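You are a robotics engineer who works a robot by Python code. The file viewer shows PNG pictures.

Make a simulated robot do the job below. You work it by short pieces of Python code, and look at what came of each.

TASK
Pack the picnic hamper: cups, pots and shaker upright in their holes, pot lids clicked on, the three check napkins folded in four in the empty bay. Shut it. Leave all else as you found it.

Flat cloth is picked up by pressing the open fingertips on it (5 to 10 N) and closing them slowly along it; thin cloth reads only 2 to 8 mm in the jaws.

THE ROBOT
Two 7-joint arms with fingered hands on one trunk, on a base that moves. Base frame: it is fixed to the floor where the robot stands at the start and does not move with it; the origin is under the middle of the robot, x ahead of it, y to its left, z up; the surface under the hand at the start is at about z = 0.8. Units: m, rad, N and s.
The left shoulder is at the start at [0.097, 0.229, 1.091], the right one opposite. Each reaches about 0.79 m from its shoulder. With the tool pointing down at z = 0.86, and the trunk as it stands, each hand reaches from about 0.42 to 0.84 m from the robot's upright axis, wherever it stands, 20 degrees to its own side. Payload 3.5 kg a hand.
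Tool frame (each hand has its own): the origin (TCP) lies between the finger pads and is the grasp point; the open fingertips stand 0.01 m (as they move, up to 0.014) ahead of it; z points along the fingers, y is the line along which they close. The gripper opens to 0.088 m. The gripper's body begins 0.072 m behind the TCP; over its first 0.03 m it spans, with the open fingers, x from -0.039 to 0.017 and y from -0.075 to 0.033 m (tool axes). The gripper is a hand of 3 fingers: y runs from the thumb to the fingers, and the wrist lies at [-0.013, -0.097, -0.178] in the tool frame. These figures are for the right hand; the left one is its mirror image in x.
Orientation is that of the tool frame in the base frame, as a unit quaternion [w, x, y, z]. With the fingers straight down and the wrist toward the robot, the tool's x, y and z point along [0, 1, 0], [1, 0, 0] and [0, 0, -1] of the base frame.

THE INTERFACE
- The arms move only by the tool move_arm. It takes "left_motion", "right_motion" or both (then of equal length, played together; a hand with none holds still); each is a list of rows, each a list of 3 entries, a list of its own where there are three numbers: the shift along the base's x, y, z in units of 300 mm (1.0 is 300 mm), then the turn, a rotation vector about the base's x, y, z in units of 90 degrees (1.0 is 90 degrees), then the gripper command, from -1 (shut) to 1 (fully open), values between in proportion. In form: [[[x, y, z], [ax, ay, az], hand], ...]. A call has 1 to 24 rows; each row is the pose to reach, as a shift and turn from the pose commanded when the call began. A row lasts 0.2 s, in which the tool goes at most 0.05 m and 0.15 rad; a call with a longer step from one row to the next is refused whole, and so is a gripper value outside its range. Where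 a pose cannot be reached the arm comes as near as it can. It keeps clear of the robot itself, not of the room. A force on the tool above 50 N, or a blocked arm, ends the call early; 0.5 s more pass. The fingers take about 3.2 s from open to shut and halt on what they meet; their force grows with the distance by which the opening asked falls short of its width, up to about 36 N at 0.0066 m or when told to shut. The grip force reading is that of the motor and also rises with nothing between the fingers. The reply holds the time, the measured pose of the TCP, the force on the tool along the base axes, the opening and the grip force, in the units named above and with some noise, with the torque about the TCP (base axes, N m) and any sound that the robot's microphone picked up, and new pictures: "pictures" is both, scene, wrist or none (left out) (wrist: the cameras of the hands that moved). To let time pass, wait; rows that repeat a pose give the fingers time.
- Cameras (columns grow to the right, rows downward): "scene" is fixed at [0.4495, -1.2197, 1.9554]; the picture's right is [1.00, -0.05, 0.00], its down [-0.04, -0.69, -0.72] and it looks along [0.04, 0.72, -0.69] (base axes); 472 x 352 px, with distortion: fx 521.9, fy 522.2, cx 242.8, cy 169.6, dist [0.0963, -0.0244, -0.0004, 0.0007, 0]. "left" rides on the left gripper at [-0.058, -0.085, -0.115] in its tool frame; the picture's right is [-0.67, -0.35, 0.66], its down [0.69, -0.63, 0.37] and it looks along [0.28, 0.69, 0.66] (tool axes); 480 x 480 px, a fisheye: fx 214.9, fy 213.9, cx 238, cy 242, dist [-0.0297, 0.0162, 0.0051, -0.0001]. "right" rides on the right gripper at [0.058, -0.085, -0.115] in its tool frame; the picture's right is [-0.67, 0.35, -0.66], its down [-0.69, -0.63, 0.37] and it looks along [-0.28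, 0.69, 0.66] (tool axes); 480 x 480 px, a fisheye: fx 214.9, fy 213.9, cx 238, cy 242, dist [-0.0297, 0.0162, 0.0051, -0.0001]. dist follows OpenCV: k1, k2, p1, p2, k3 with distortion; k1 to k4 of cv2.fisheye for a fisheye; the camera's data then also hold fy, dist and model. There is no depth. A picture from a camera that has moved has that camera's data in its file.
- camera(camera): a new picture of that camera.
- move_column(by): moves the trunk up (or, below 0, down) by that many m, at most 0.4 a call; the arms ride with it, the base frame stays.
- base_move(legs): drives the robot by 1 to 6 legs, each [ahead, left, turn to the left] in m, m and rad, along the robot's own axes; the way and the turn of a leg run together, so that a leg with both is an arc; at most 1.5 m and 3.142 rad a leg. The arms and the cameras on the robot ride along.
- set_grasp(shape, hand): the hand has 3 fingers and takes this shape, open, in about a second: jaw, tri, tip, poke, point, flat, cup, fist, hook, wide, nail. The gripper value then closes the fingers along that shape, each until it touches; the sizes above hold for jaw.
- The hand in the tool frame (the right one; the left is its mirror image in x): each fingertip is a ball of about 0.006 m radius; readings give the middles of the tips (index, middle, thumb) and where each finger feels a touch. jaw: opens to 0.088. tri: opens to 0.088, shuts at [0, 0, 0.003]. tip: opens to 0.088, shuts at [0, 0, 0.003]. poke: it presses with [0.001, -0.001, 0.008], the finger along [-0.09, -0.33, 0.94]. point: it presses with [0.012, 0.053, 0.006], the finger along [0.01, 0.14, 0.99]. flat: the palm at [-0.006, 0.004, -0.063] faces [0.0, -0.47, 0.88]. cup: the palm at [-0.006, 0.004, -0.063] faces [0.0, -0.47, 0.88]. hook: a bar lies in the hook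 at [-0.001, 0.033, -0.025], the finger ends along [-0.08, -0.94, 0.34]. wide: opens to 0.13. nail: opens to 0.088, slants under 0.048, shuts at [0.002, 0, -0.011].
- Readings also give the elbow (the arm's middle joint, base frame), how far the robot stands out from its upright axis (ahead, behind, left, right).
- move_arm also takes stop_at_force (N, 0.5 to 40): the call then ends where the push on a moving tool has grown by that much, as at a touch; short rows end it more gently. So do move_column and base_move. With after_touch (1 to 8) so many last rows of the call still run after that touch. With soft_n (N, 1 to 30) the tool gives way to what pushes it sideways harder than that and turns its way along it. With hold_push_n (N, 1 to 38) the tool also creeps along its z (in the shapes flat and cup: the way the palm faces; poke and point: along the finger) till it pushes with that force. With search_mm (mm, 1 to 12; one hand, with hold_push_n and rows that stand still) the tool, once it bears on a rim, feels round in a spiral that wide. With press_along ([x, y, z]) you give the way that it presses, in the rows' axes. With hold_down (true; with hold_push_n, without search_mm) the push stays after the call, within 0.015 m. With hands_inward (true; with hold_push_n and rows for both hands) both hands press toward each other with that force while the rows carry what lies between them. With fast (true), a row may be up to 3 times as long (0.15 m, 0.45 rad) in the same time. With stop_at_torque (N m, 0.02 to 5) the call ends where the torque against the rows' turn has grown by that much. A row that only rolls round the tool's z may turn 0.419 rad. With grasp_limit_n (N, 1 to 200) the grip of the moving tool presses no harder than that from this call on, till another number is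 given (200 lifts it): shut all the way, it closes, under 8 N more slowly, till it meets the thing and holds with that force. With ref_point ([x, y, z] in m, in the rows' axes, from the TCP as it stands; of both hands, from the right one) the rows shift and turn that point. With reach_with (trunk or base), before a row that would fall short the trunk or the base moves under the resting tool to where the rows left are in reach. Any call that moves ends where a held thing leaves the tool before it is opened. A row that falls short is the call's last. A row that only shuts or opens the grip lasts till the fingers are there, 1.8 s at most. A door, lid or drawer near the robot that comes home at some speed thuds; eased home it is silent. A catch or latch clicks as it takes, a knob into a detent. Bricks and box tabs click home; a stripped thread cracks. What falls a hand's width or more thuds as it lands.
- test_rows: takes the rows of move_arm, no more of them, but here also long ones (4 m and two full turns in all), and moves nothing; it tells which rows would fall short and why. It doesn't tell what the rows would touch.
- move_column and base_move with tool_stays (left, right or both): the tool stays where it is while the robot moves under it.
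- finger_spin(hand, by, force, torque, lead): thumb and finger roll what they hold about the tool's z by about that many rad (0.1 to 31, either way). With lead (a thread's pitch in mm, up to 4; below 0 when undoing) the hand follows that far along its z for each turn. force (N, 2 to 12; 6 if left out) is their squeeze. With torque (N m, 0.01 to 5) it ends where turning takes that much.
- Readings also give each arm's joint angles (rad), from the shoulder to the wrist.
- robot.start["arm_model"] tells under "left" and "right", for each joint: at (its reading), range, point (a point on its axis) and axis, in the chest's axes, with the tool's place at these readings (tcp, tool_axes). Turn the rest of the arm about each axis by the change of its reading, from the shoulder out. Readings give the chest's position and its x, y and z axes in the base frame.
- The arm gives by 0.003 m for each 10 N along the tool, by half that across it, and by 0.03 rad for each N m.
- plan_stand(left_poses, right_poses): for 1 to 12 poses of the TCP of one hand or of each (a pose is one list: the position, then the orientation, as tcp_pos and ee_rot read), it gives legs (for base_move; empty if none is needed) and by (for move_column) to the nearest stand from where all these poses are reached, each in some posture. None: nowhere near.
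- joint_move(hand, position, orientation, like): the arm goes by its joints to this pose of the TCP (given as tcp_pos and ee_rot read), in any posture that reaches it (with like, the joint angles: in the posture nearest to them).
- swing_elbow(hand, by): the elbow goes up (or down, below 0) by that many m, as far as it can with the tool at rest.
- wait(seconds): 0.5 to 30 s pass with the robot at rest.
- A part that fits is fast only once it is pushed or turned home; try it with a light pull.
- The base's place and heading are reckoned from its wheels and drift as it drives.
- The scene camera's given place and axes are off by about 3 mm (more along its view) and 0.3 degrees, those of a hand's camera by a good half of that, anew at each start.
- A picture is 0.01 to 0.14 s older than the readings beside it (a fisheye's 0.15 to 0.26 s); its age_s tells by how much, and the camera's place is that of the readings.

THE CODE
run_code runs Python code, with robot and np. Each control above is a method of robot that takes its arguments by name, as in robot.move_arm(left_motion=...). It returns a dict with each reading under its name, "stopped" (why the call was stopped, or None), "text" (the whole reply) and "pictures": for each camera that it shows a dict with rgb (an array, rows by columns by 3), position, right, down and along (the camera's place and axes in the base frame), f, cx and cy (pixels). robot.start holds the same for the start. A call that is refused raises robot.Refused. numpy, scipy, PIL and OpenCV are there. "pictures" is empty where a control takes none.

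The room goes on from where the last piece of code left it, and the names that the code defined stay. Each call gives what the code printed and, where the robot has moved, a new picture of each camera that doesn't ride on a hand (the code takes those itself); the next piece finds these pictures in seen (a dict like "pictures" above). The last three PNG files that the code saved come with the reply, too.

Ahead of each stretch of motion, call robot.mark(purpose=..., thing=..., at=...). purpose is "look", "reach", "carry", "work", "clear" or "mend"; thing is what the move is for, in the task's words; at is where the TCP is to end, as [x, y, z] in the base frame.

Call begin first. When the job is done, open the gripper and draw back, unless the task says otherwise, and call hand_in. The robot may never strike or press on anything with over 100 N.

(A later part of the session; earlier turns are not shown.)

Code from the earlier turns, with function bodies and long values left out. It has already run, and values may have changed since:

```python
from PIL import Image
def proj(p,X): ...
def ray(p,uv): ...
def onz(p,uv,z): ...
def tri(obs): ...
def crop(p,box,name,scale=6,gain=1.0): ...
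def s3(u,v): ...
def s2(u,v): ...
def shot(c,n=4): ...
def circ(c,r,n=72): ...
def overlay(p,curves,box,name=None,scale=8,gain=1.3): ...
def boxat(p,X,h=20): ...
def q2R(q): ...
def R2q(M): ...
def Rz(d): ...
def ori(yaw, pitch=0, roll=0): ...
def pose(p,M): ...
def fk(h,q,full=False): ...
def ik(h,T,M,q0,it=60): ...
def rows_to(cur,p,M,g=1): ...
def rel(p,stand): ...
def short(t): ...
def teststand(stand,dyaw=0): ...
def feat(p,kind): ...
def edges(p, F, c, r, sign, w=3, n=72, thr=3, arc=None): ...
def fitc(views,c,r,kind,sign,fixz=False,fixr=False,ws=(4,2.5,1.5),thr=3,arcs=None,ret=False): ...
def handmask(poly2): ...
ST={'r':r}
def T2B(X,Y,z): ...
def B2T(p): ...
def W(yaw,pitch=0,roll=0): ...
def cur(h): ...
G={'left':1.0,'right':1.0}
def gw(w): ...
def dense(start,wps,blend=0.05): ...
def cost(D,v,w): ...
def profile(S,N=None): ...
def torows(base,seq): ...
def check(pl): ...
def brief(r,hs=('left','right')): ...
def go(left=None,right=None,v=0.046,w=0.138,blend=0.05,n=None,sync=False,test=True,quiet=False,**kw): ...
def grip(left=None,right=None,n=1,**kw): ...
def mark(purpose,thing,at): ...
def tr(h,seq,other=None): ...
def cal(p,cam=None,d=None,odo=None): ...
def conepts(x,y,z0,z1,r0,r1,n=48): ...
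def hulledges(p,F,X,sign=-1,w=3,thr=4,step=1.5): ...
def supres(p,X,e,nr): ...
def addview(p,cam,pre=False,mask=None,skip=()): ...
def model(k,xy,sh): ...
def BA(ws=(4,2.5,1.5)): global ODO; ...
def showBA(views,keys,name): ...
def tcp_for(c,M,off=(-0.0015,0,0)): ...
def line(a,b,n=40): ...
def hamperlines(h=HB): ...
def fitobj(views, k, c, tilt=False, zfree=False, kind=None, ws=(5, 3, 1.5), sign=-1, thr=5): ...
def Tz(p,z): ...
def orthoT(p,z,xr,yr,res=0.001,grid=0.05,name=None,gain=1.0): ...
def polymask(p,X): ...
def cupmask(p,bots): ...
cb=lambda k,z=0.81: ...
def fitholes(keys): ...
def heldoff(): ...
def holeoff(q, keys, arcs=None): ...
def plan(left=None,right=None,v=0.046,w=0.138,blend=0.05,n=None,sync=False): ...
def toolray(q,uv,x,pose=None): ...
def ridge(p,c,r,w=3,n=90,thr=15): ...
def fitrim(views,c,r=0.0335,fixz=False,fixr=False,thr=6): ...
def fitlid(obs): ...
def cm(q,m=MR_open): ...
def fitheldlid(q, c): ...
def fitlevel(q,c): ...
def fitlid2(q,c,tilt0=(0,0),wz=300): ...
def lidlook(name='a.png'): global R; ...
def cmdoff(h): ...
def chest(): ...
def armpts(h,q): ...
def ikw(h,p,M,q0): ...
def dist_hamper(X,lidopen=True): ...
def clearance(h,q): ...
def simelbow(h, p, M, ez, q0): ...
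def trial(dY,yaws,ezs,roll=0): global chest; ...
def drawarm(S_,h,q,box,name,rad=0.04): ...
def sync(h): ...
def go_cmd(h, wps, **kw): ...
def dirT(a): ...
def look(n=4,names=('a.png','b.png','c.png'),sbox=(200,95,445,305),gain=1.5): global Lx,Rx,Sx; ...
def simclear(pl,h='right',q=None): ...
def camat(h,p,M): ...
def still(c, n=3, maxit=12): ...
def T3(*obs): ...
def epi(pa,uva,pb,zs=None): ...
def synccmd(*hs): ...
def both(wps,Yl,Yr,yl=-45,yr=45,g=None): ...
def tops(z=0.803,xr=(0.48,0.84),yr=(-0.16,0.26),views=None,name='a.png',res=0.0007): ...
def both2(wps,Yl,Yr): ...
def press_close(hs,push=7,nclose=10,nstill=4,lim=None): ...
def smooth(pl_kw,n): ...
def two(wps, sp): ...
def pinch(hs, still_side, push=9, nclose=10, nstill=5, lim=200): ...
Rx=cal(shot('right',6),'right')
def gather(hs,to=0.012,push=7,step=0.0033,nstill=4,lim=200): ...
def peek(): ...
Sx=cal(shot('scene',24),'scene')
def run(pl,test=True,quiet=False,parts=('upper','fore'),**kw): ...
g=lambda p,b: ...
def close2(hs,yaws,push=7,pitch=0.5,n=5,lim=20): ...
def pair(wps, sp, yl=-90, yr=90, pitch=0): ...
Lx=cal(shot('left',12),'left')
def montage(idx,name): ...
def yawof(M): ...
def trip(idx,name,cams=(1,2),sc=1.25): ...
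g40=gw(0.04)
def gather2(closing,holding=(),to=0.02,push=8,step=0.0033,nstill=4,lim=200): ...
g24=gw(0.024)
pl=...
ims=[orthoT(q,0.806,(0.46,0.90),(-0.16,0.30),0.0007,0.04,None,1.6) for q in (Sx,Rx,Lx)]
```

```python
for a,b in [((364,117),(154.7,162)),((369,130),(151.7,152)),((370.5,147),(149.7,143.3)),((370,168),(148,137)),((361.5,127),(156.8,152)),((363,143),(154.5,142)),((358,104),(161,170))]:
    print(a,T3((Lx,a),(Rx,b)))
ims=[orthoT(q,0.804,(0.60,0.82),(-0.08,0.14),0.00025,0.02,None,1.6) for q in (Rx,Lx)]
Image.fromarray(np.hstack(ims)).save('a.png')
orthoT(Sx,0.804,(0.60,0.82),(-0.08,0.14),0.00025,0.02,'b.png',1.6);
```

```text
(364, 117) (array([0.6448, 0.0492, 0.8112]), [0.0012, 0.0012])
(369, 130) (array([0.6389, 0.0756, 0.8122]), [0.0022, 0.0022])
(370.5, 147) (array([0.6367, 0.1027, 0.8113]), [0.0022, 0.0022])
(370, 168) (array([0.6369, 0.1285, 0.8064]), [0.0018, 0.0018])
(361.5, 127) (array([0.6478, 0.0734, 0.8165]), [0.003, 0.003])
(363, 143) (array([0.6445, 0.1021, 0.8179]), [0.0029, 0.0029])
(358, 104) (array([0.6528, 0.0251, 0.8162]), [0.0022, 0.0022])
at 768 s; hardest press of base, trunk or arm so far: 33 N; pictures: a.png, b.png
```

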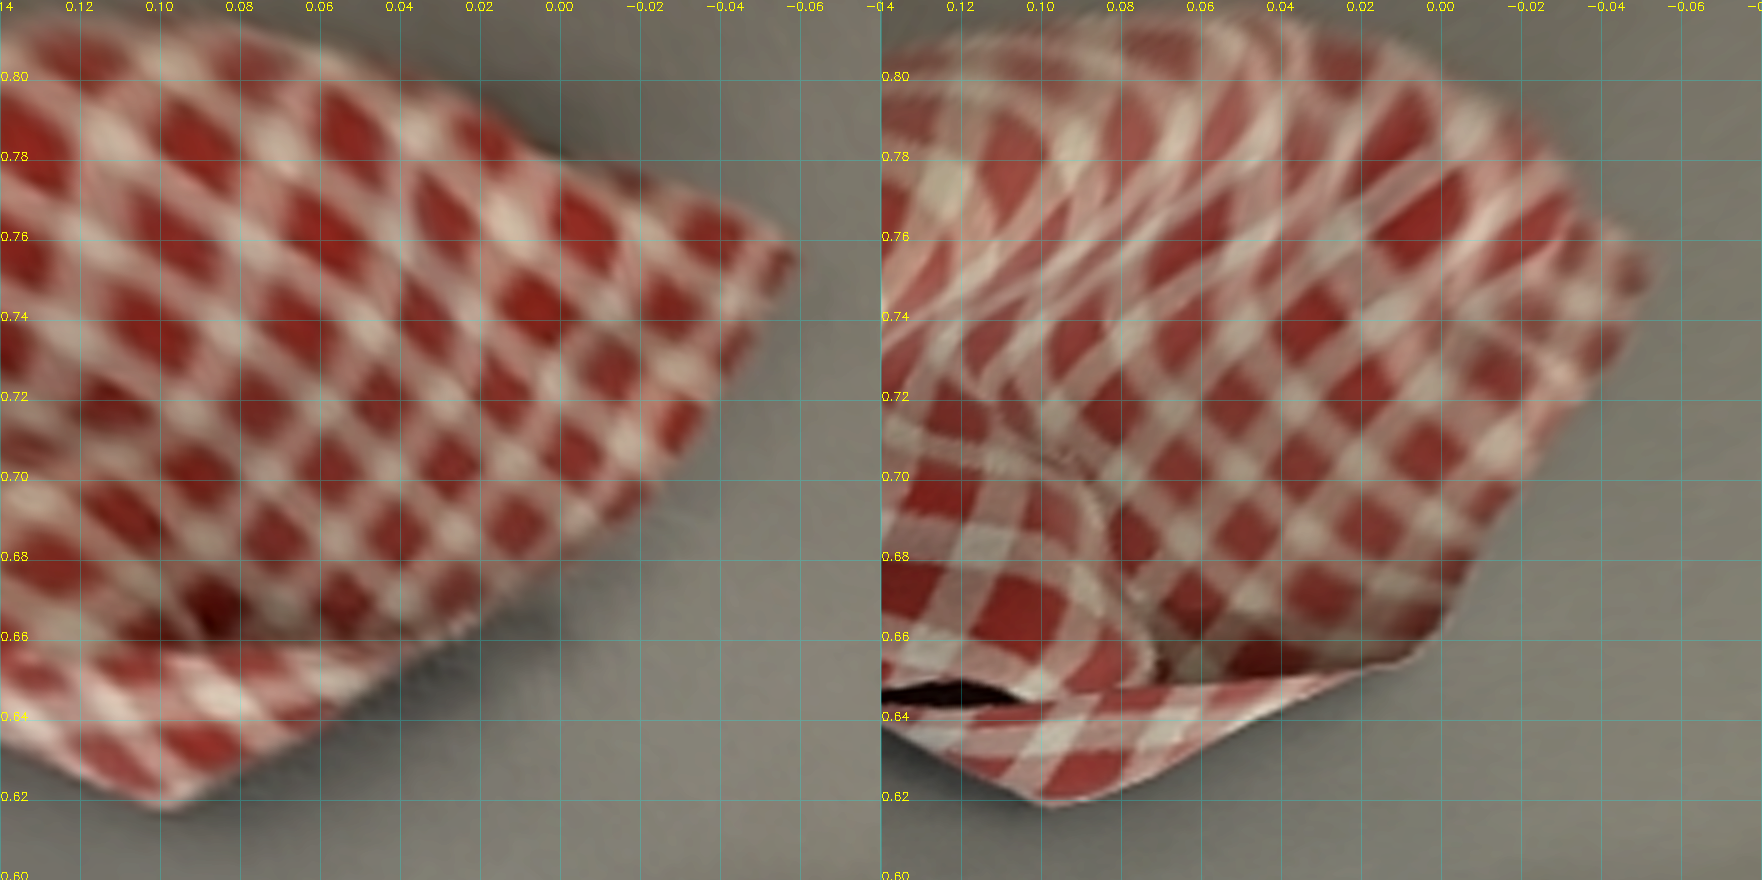

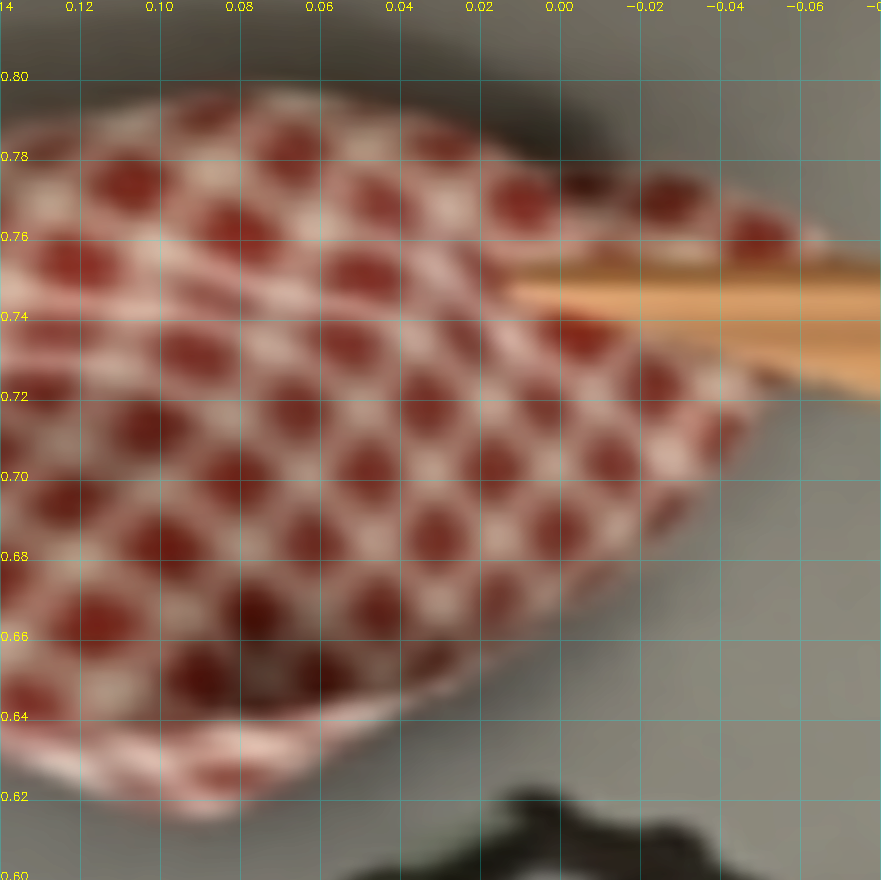

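```python
for y in (-30,-36,-43):
    pl=smooth(dict(right=[(T2B(0.64,-0.06,0.93),W(-5),g40),(T2B(0.67,0.04,0.86),W(y),g24),(T2B(0.66,0.055,0.808),W(y,1),g24)]),16)
    print(y,len(pl['right']),[b[:260] for b in check(pl)],simclear(pl,'right'))
print(robot.start['arm_model']['right'] if False else [j['range'] for j in robot.start['arm_model']['right']['joints']] if 'joints' in robot.start['arm_model']['right'] else robot.start['arm_model']['right'].keys())
```

```text
-30 18 [] ((0.122, 'wrist'), array([ 1.81,  0.5 , -1.6 ,  1.66,  1.64, -1.95,  2.79]))
-36 20 [] ((0.122, 'wrist'), array([ 1.84,  0.47, -1.63,  1.62,  1.72, -1.98,  2.89]))
-43 21 [] ((0.122, 'wrist'), array([ 1.91,  0.43, -1.72,  1.55,  1.83, -1.95,  2.98]))
dict_keys(['at', 'range', 'point', 'axis', 'slides', 'tcp', 'tool_axes'])
at 768 s; hardest press of base, trunk or arm so far: 33 N; pictures: scene
```

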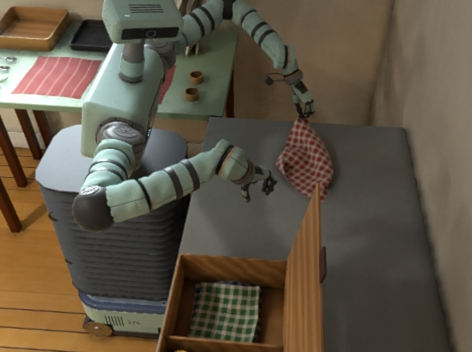

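```python
mark('reach','red napkin',T2B(0.67,0.049,0.812))
pl=smooth(dict(right=[(T2B(0.64,-0.06,0.93),W(-5),g40),(T2B(0.672,0.04,0.865),W(-40),g24),(T2B(0.671,0.048,0.835),W(-43,-0.5),g24)]),16)
print(check(pl)); r=run(pl)
look(6,(None,None,None)); crop(Rx,(100,170,320,390),'c.png',5,1.6)
ims=[orthoT(q,0.804,(0.60,0.78),(-0.06,0.14),0.00025,0.02,None,1.6) for q in (Rx,Lx)]
Image.fromarray(np.hstack(ims)).save('a.png')
```

```text
[]
t=773.2 stopped=None
 right p=[ 0.6707 -0.0514  0.8344] T=[0.671  0.0471 0.8344] F=[-0.4 -0.1 -0.4] w=0.0234 gf=0.1 elbowT=[ 0.53 -0.16  1.11] q=[ 1.94  0.49 -1.66  1.57  1.88 -1.98  2.93]
  right joints allow a turn about the tool's z of: [0.524, -3.84]
  hardest press of base, trunk or arm so far: 33 N
  stops so far: 1
at 773 s; hardest press of base, trunk or arm so far: 33 N; pictures: scene, c.png, a.png
```

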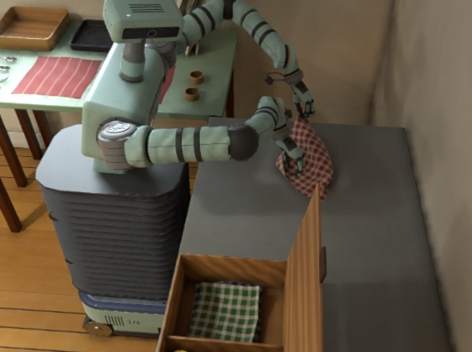

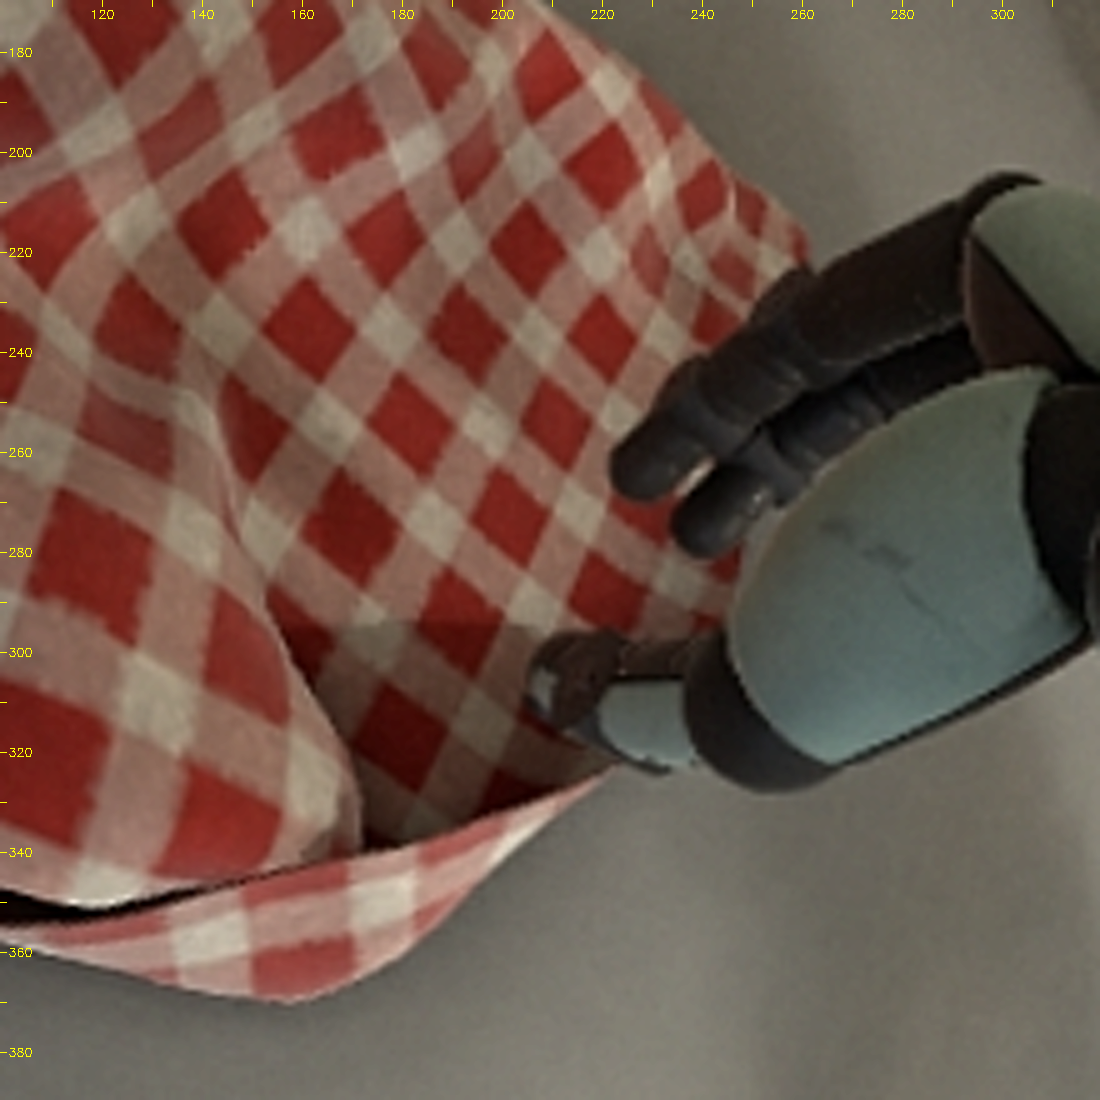

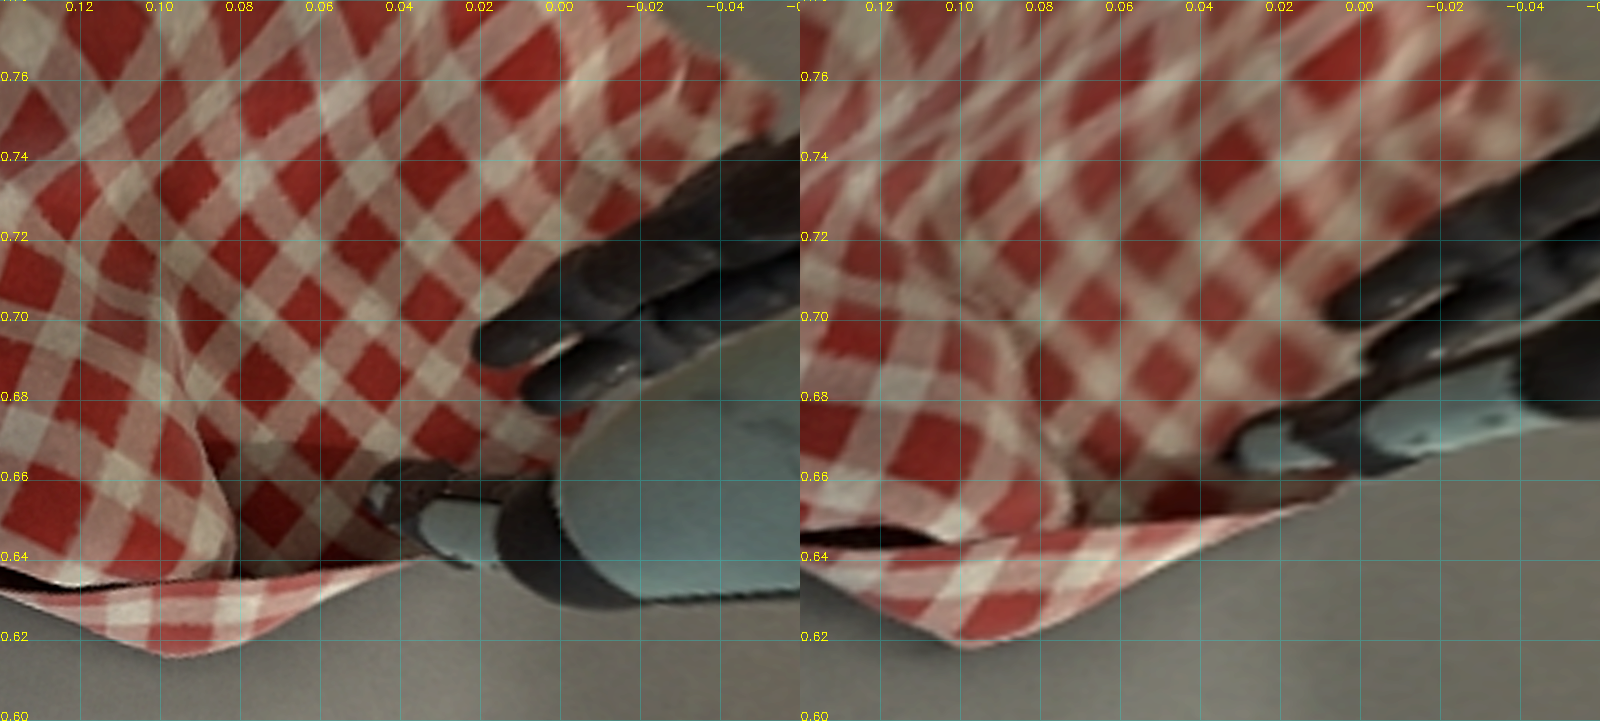

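```python
d43=dirT(-43); Fp=T2B(0.6765,0.0355,0.812)
pl=smooth(dict(right=[(Fp-d43*0.018,W(-43,-2),g24)]),4); run(pl,quiet=True)
mark('work','red napkin',Fp-d43*0.031)
p0,M0=cur('right'); rows=[(p0,W(-43,-2),g24)]*2+[(p0-d43*0.0135*(i+1)/5,W(-43,-2+1.0*(i+1)/5),g24+(gw(0.052)-g24)*(i+1)/5) for i in range(5)]
r=run({'right':rows},test=False,hold_push_n=3,grasp_limit_n=25)
look(4,(None,None,None)); crop(Rx,(100,170,320,390),'c.png',5,1.6); crop(Lx,(290,70,410,200),'b.png',7,1.6);
```

```text
t=776.3 stopped=None
 right p=[ 0.655  -0.0389  0.8105] T=[0.6537 0.0572 0.8105] F=[ 0.  -0.6  1.3] w=0.0556 gf=3.1 elbowT=[ 0.53 -0.15  1.1 ] q=[ 1.91  0.45 -1.69  1.59  1.86 -1.95  2.98]
  right joints allow a turn about the tool's z of: [0.349, -4.014]
  hardest press of base, trunk or arm so far: 33 N
  stops so far: 1
at 778 s; hardest press of base, trunk or arm so far: 33 N; pictures: scene, c.png, b.png
```

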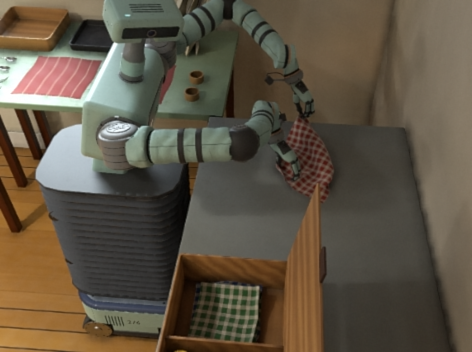

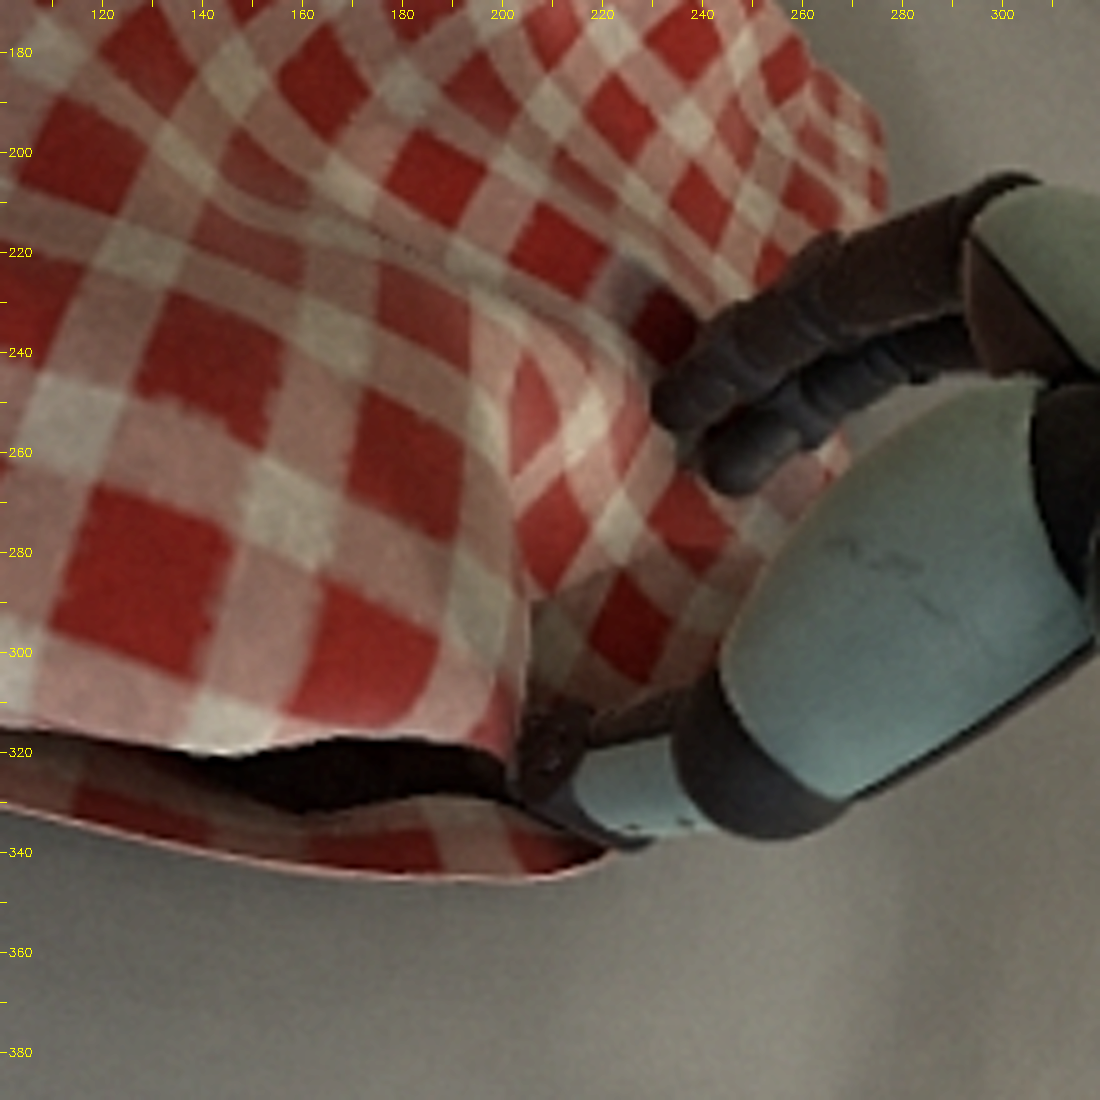

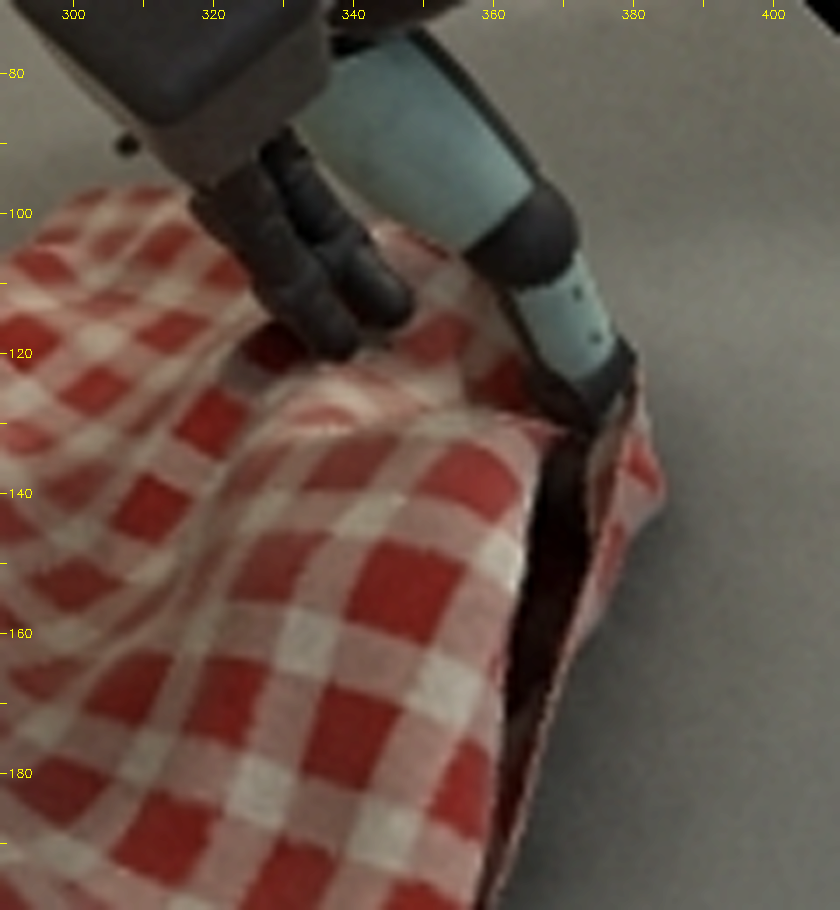

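```python
look(8,(None,None,None))
ims=[orthoT(q,0.805,(0.60,0.80),(-0.07,0.12),0.00025,0.02,None,1.6) for q in (Rx,Lx)]
Image.fromarray(np.hstack(ims)).save('a.png')
orthoT(Sx,0.804,(0.60,0.82),(-0.08,0.14),0.00025,0.02,'b.png',1.6)
p,M=cur('right'); print([B2T(p+M@np.array(t)).round(4) for t in ST['r']['right_fingertips']])
```

```text
[array([0.685 , 0.036 , 0.8062]), array([0.6744, 0.0261, 0.8066]), array([0.6299, 0.0792, 0.8084])]
at 778 s; hardest press of base, trunk or arm so far: 33 N; pictures: a.png, b.png
```

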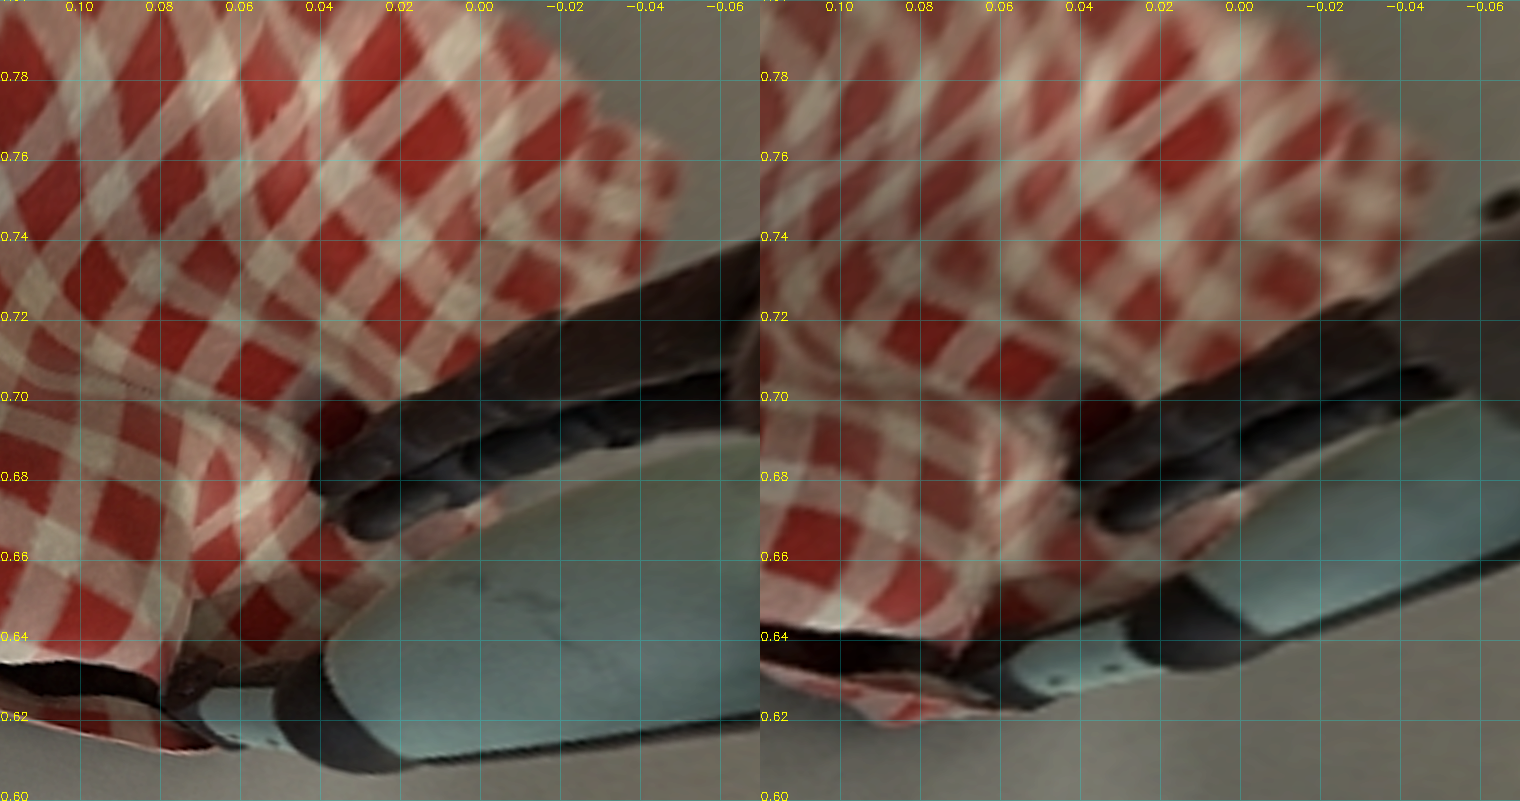

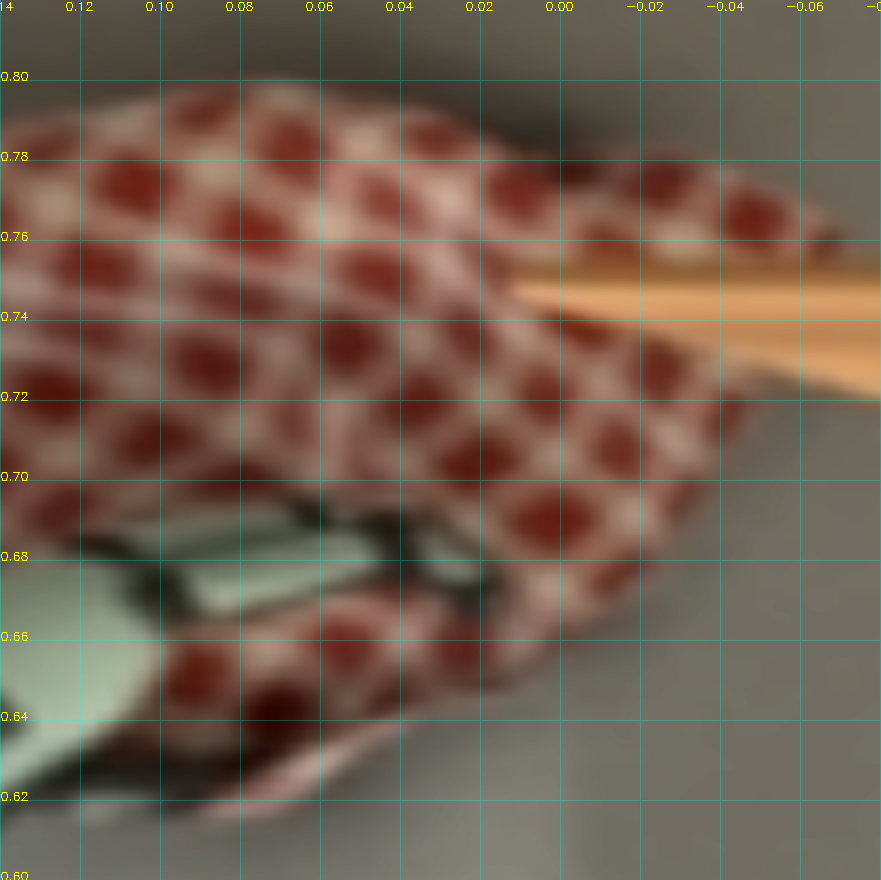

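```python
synccmd('right')
p0,M0=cur('right'); g0=G['right']; n=10
rows=[(p0,W(-43,2.0),g0)]*4+[(p0,W(-43,2.0),g0+(gw(0.02)-g0)*(i+1)/n) for i in range(n)]
r=run({'right':rows},test=False,hold_push_n=8,grasp_limit_n=25); print(r['right_fingertips'])
look(4,(None,None,None)); crop(Rx,(100,170,320,390),'c.png',5,1.6); crop(Lx,(290,70,410,200),'b.png',7,1.6);
```

```text
t=784.7 stopped=None
 right p=[ 0.6554 -0.039   0.8082] T=[0.6541 0.0572 0.8082] F=[ 0.4 -0.8 10.3] w=0.0126 gf=1.0 elbowT=[ 0.53 -0.14  1.1 ] q=[ 1.92  0.42 -1.73  1.59  1.84 -1.98  3.04]
  left_mean force: [-0.55, -0.33, -0.51]
  right_mean force: [0.64, -0.49, 7.43]
  right_touch: [-, -, [0.0038, -0.0064, 0.0082]]
  right joints allow a turn about the tool's z of: [0.0, -1.745]
  hardest press of base, trunk or arm so far: 33 N
  stops so far: 1
[[0.0045, 0.0091, 0.0016], [-0.0089, 0.0105, 0.0021], [0.0012, -0.0042, -0.0007]]
at 785 s; hardest press of base, trunk or arm so far: 33 N; pictures: scene, c.png, b.png
```

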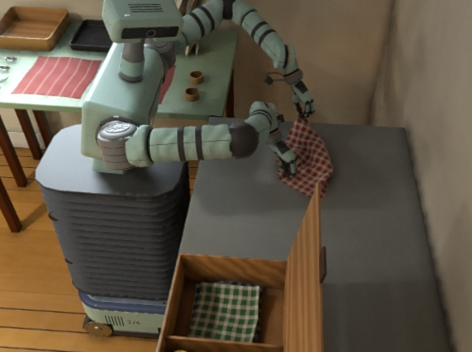

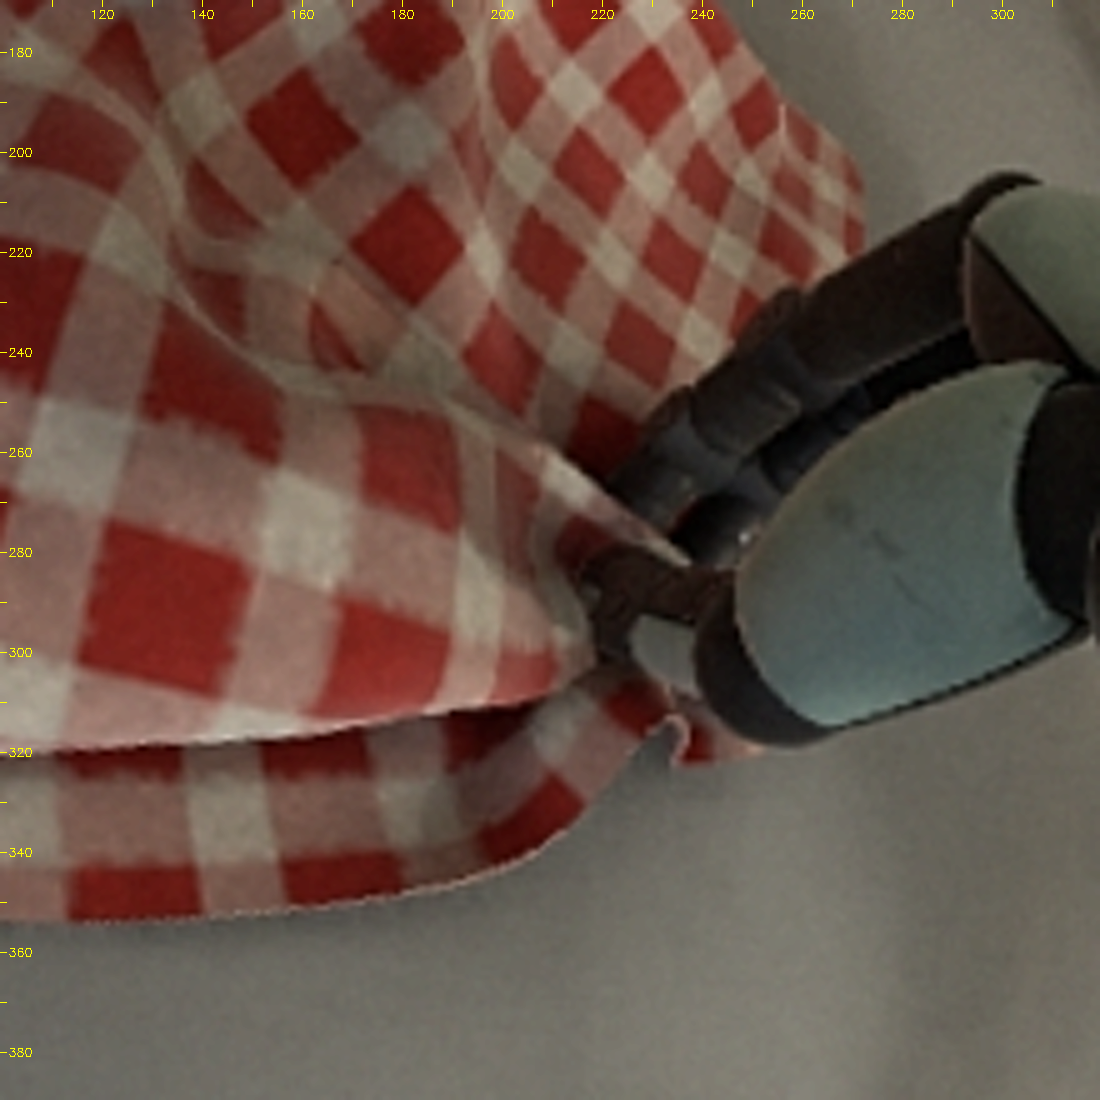

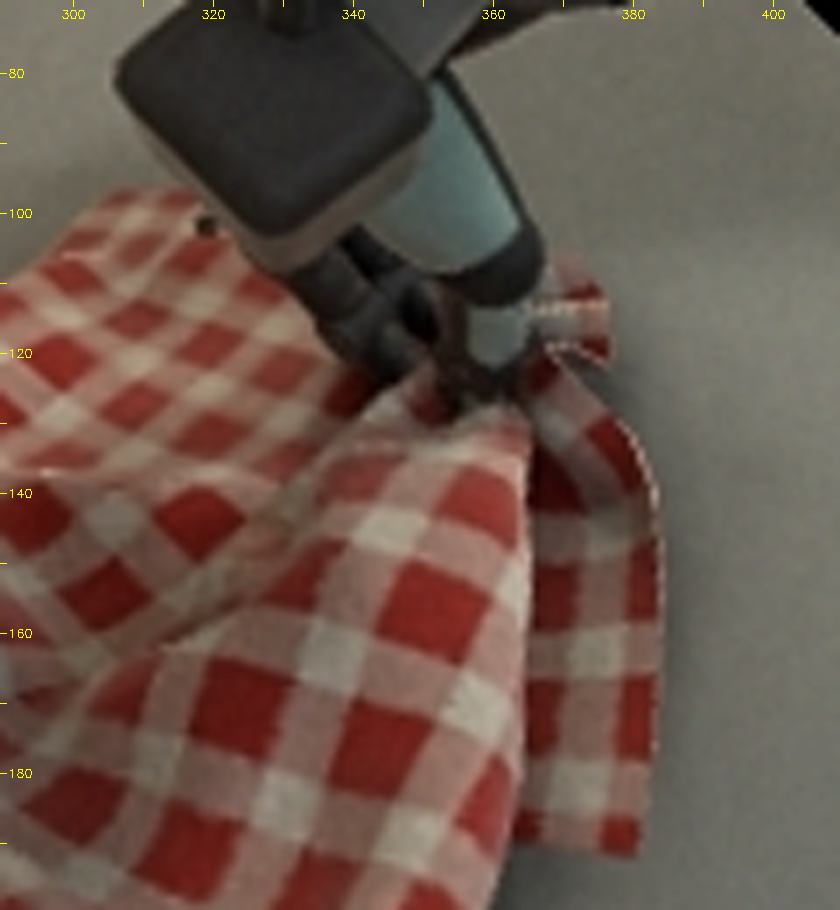

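```python
look(8,(None,None,None))
crop(Rx,(40,160,290,400),'c.png',5,1.6)
ims=[orthoT(q,0.805,(0.58,0.80),(-0.07,0.19),0.0003,0.02,None,1.6) for q in (Rx,Lx)]
Image.fromarray(np.hstack(ims)).save('a.png')
orthoT(Sx,0.804,(0.58,0.80),(-0.07,0.19),0.0003,0.02,'b.png',1.6);
```

```text
at 785 s; hardest press of base, trunk or arm so far: 33 N; pictures: c.png, a.png, b.png
```

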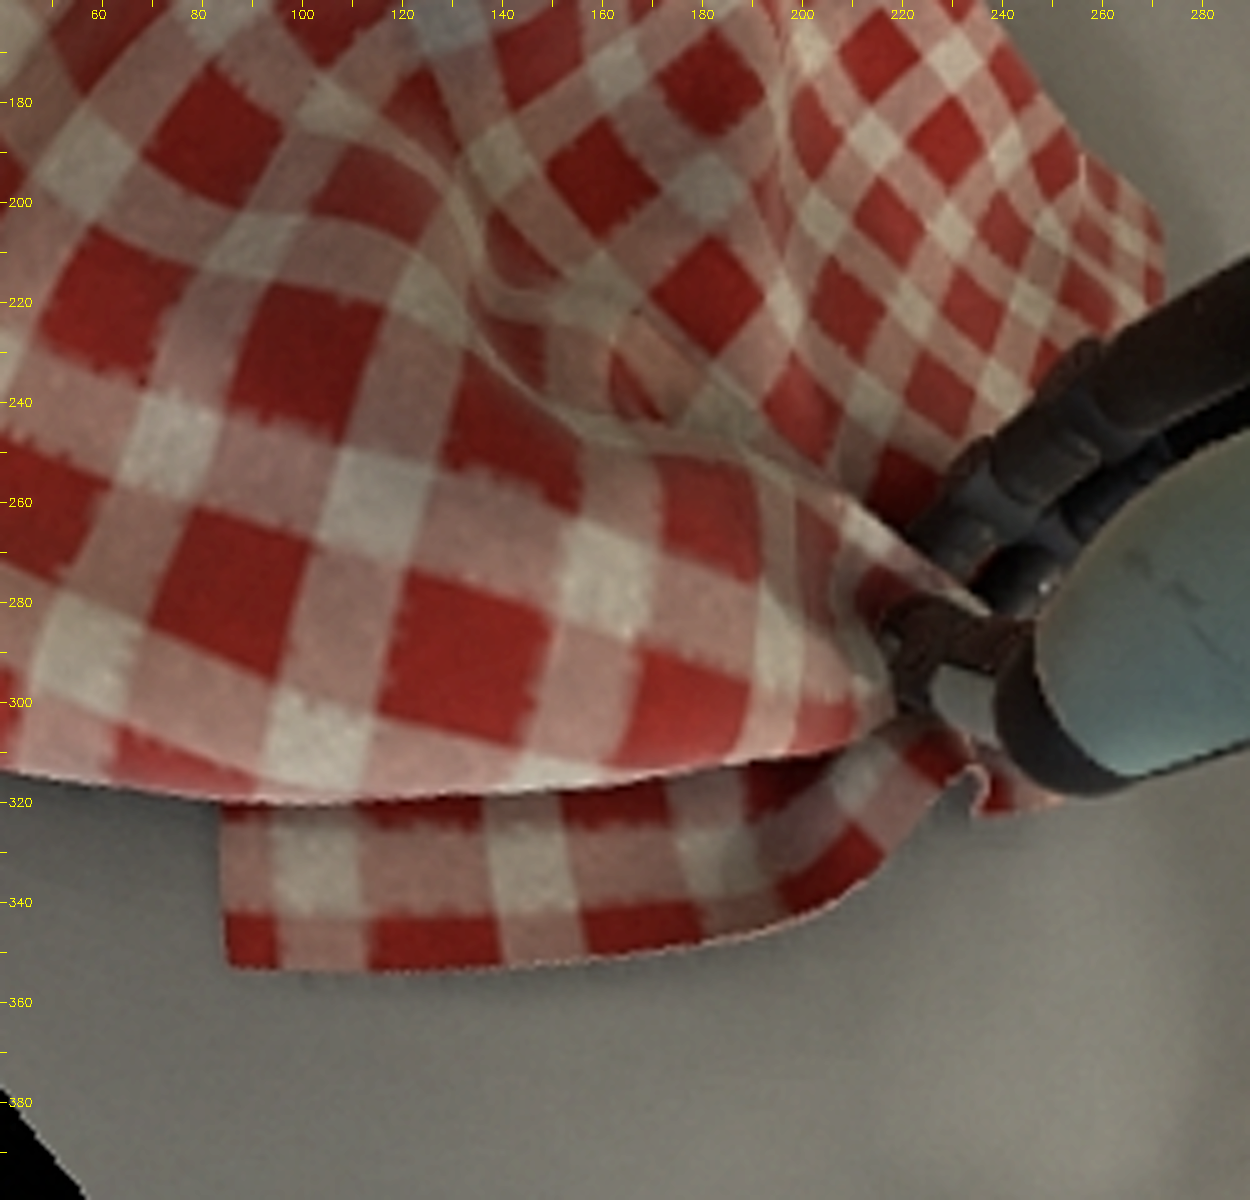

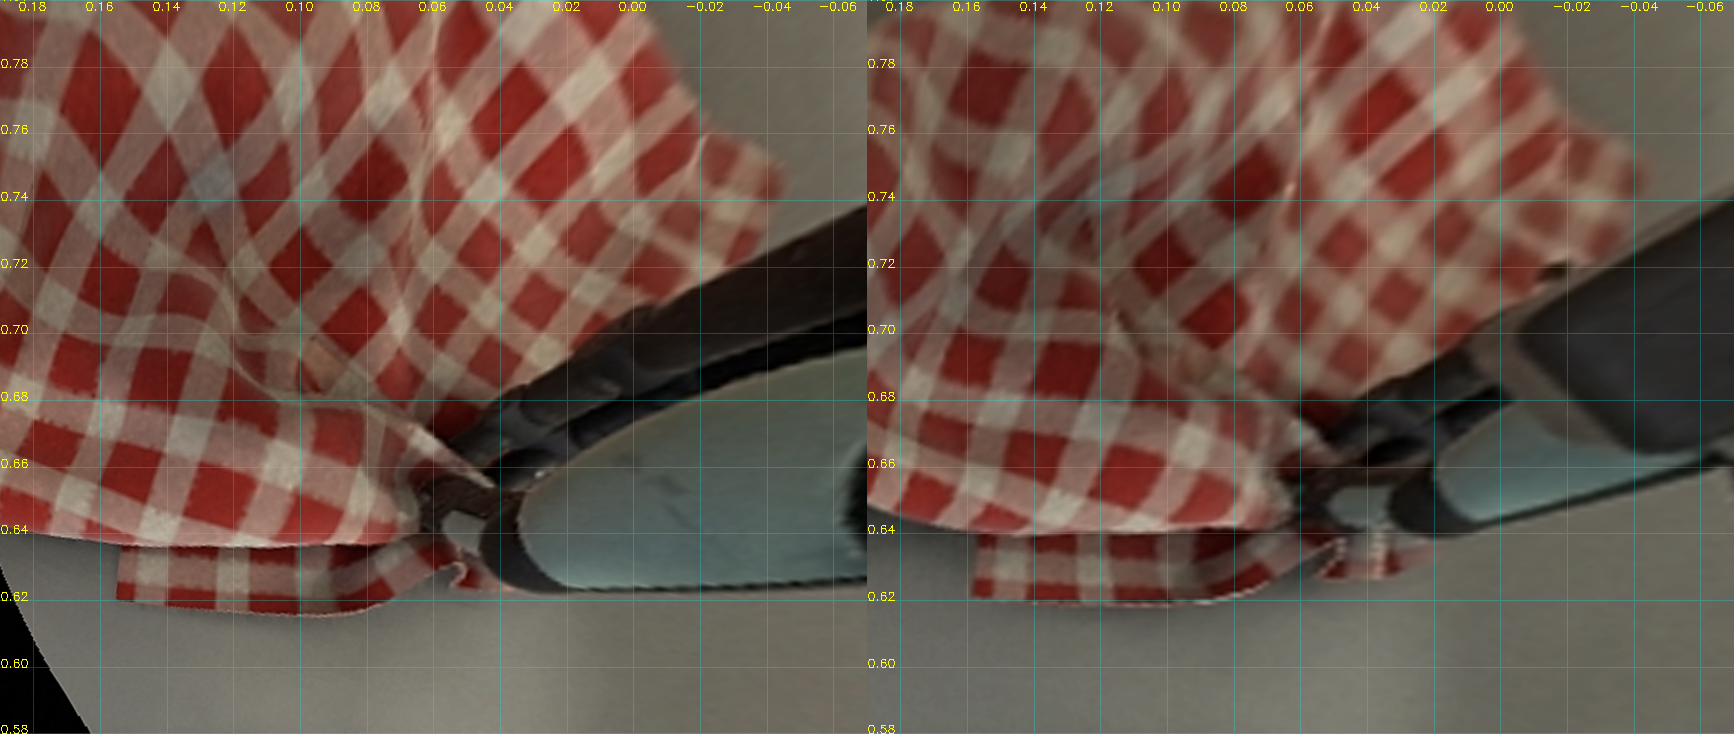

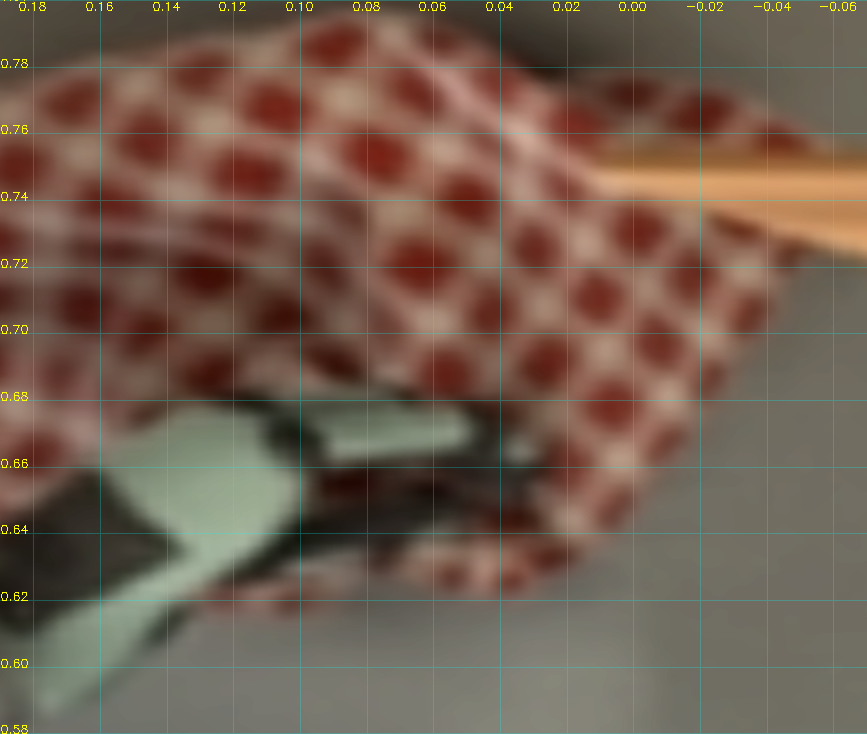

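```python
synccmd('right')
p0,M0=cur('right'); g0=G['right']; g1=gw(0.029); n=4; sh=(0.041-0.0145)/2
rows=[(p0+[0,0,0.0012],W(-43,6),g0)]+[(p0+[0,0,0.0012+0.0015*(i+1)/n]+d43*sh*(i+1)/n,W(-43,6),g0+(g1-g0)*(i+1)/n) for i in range(n)]
rows+=[rows[-1]]*2
r=run({'right':rows},test=False,hold_push_n=4,grasp_limit_n=25)
p,M=cur('right'); print([B2T(p+M@np.array(t)).round(4) for t in ST['r']['right_fingertips']])
look(6,(None,None,None))
crop(Rx,(40,160,290,400),'c.png',4,1.6)
ims=[orthoT(q,0.805,(0.58,0.80),(-0.07,0.19),0.0003,0.02,None,1.6) for q in (Rx,Sx)]
Image.fromarray(np.hstack(ims)).save('a.png')
```

```text
t=786.6 stopped=None
 right p=[ 0.6637 -0.0488  0.8124] T=[0.6637 0.0487 0.8124] F=[ 0.3 -0.5  9.5] w=0.0318 gf=0.0 elbowT=[ 0.52 -0.12  1.13] q=[ 2.05  0.38 -1.89  1.57  1.87 -1.84  3.  ]
  left_mean force: [-0.5, -0.79, -0.63]
  right_mean force: [0.59, -1.01, 7.45]
  right_touch: [-, -, [0.0018, -0.0276, 0.0096]]
  right joints allow a turn about the tool's z of: [0.175, -1.745]
  hardest press of base, trunk or arm so far: 33 N
  stops so far: 1
[array([0.6828, 0.0372, 0.8109]), array([0.6726, 0.028 , 0.8117]), array([0.6452, 0.0639, 0.8079])]
at 787 s; hardest press of base, trunk or arm so far: 33 N; pictures: scene, c.png, a.png
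```

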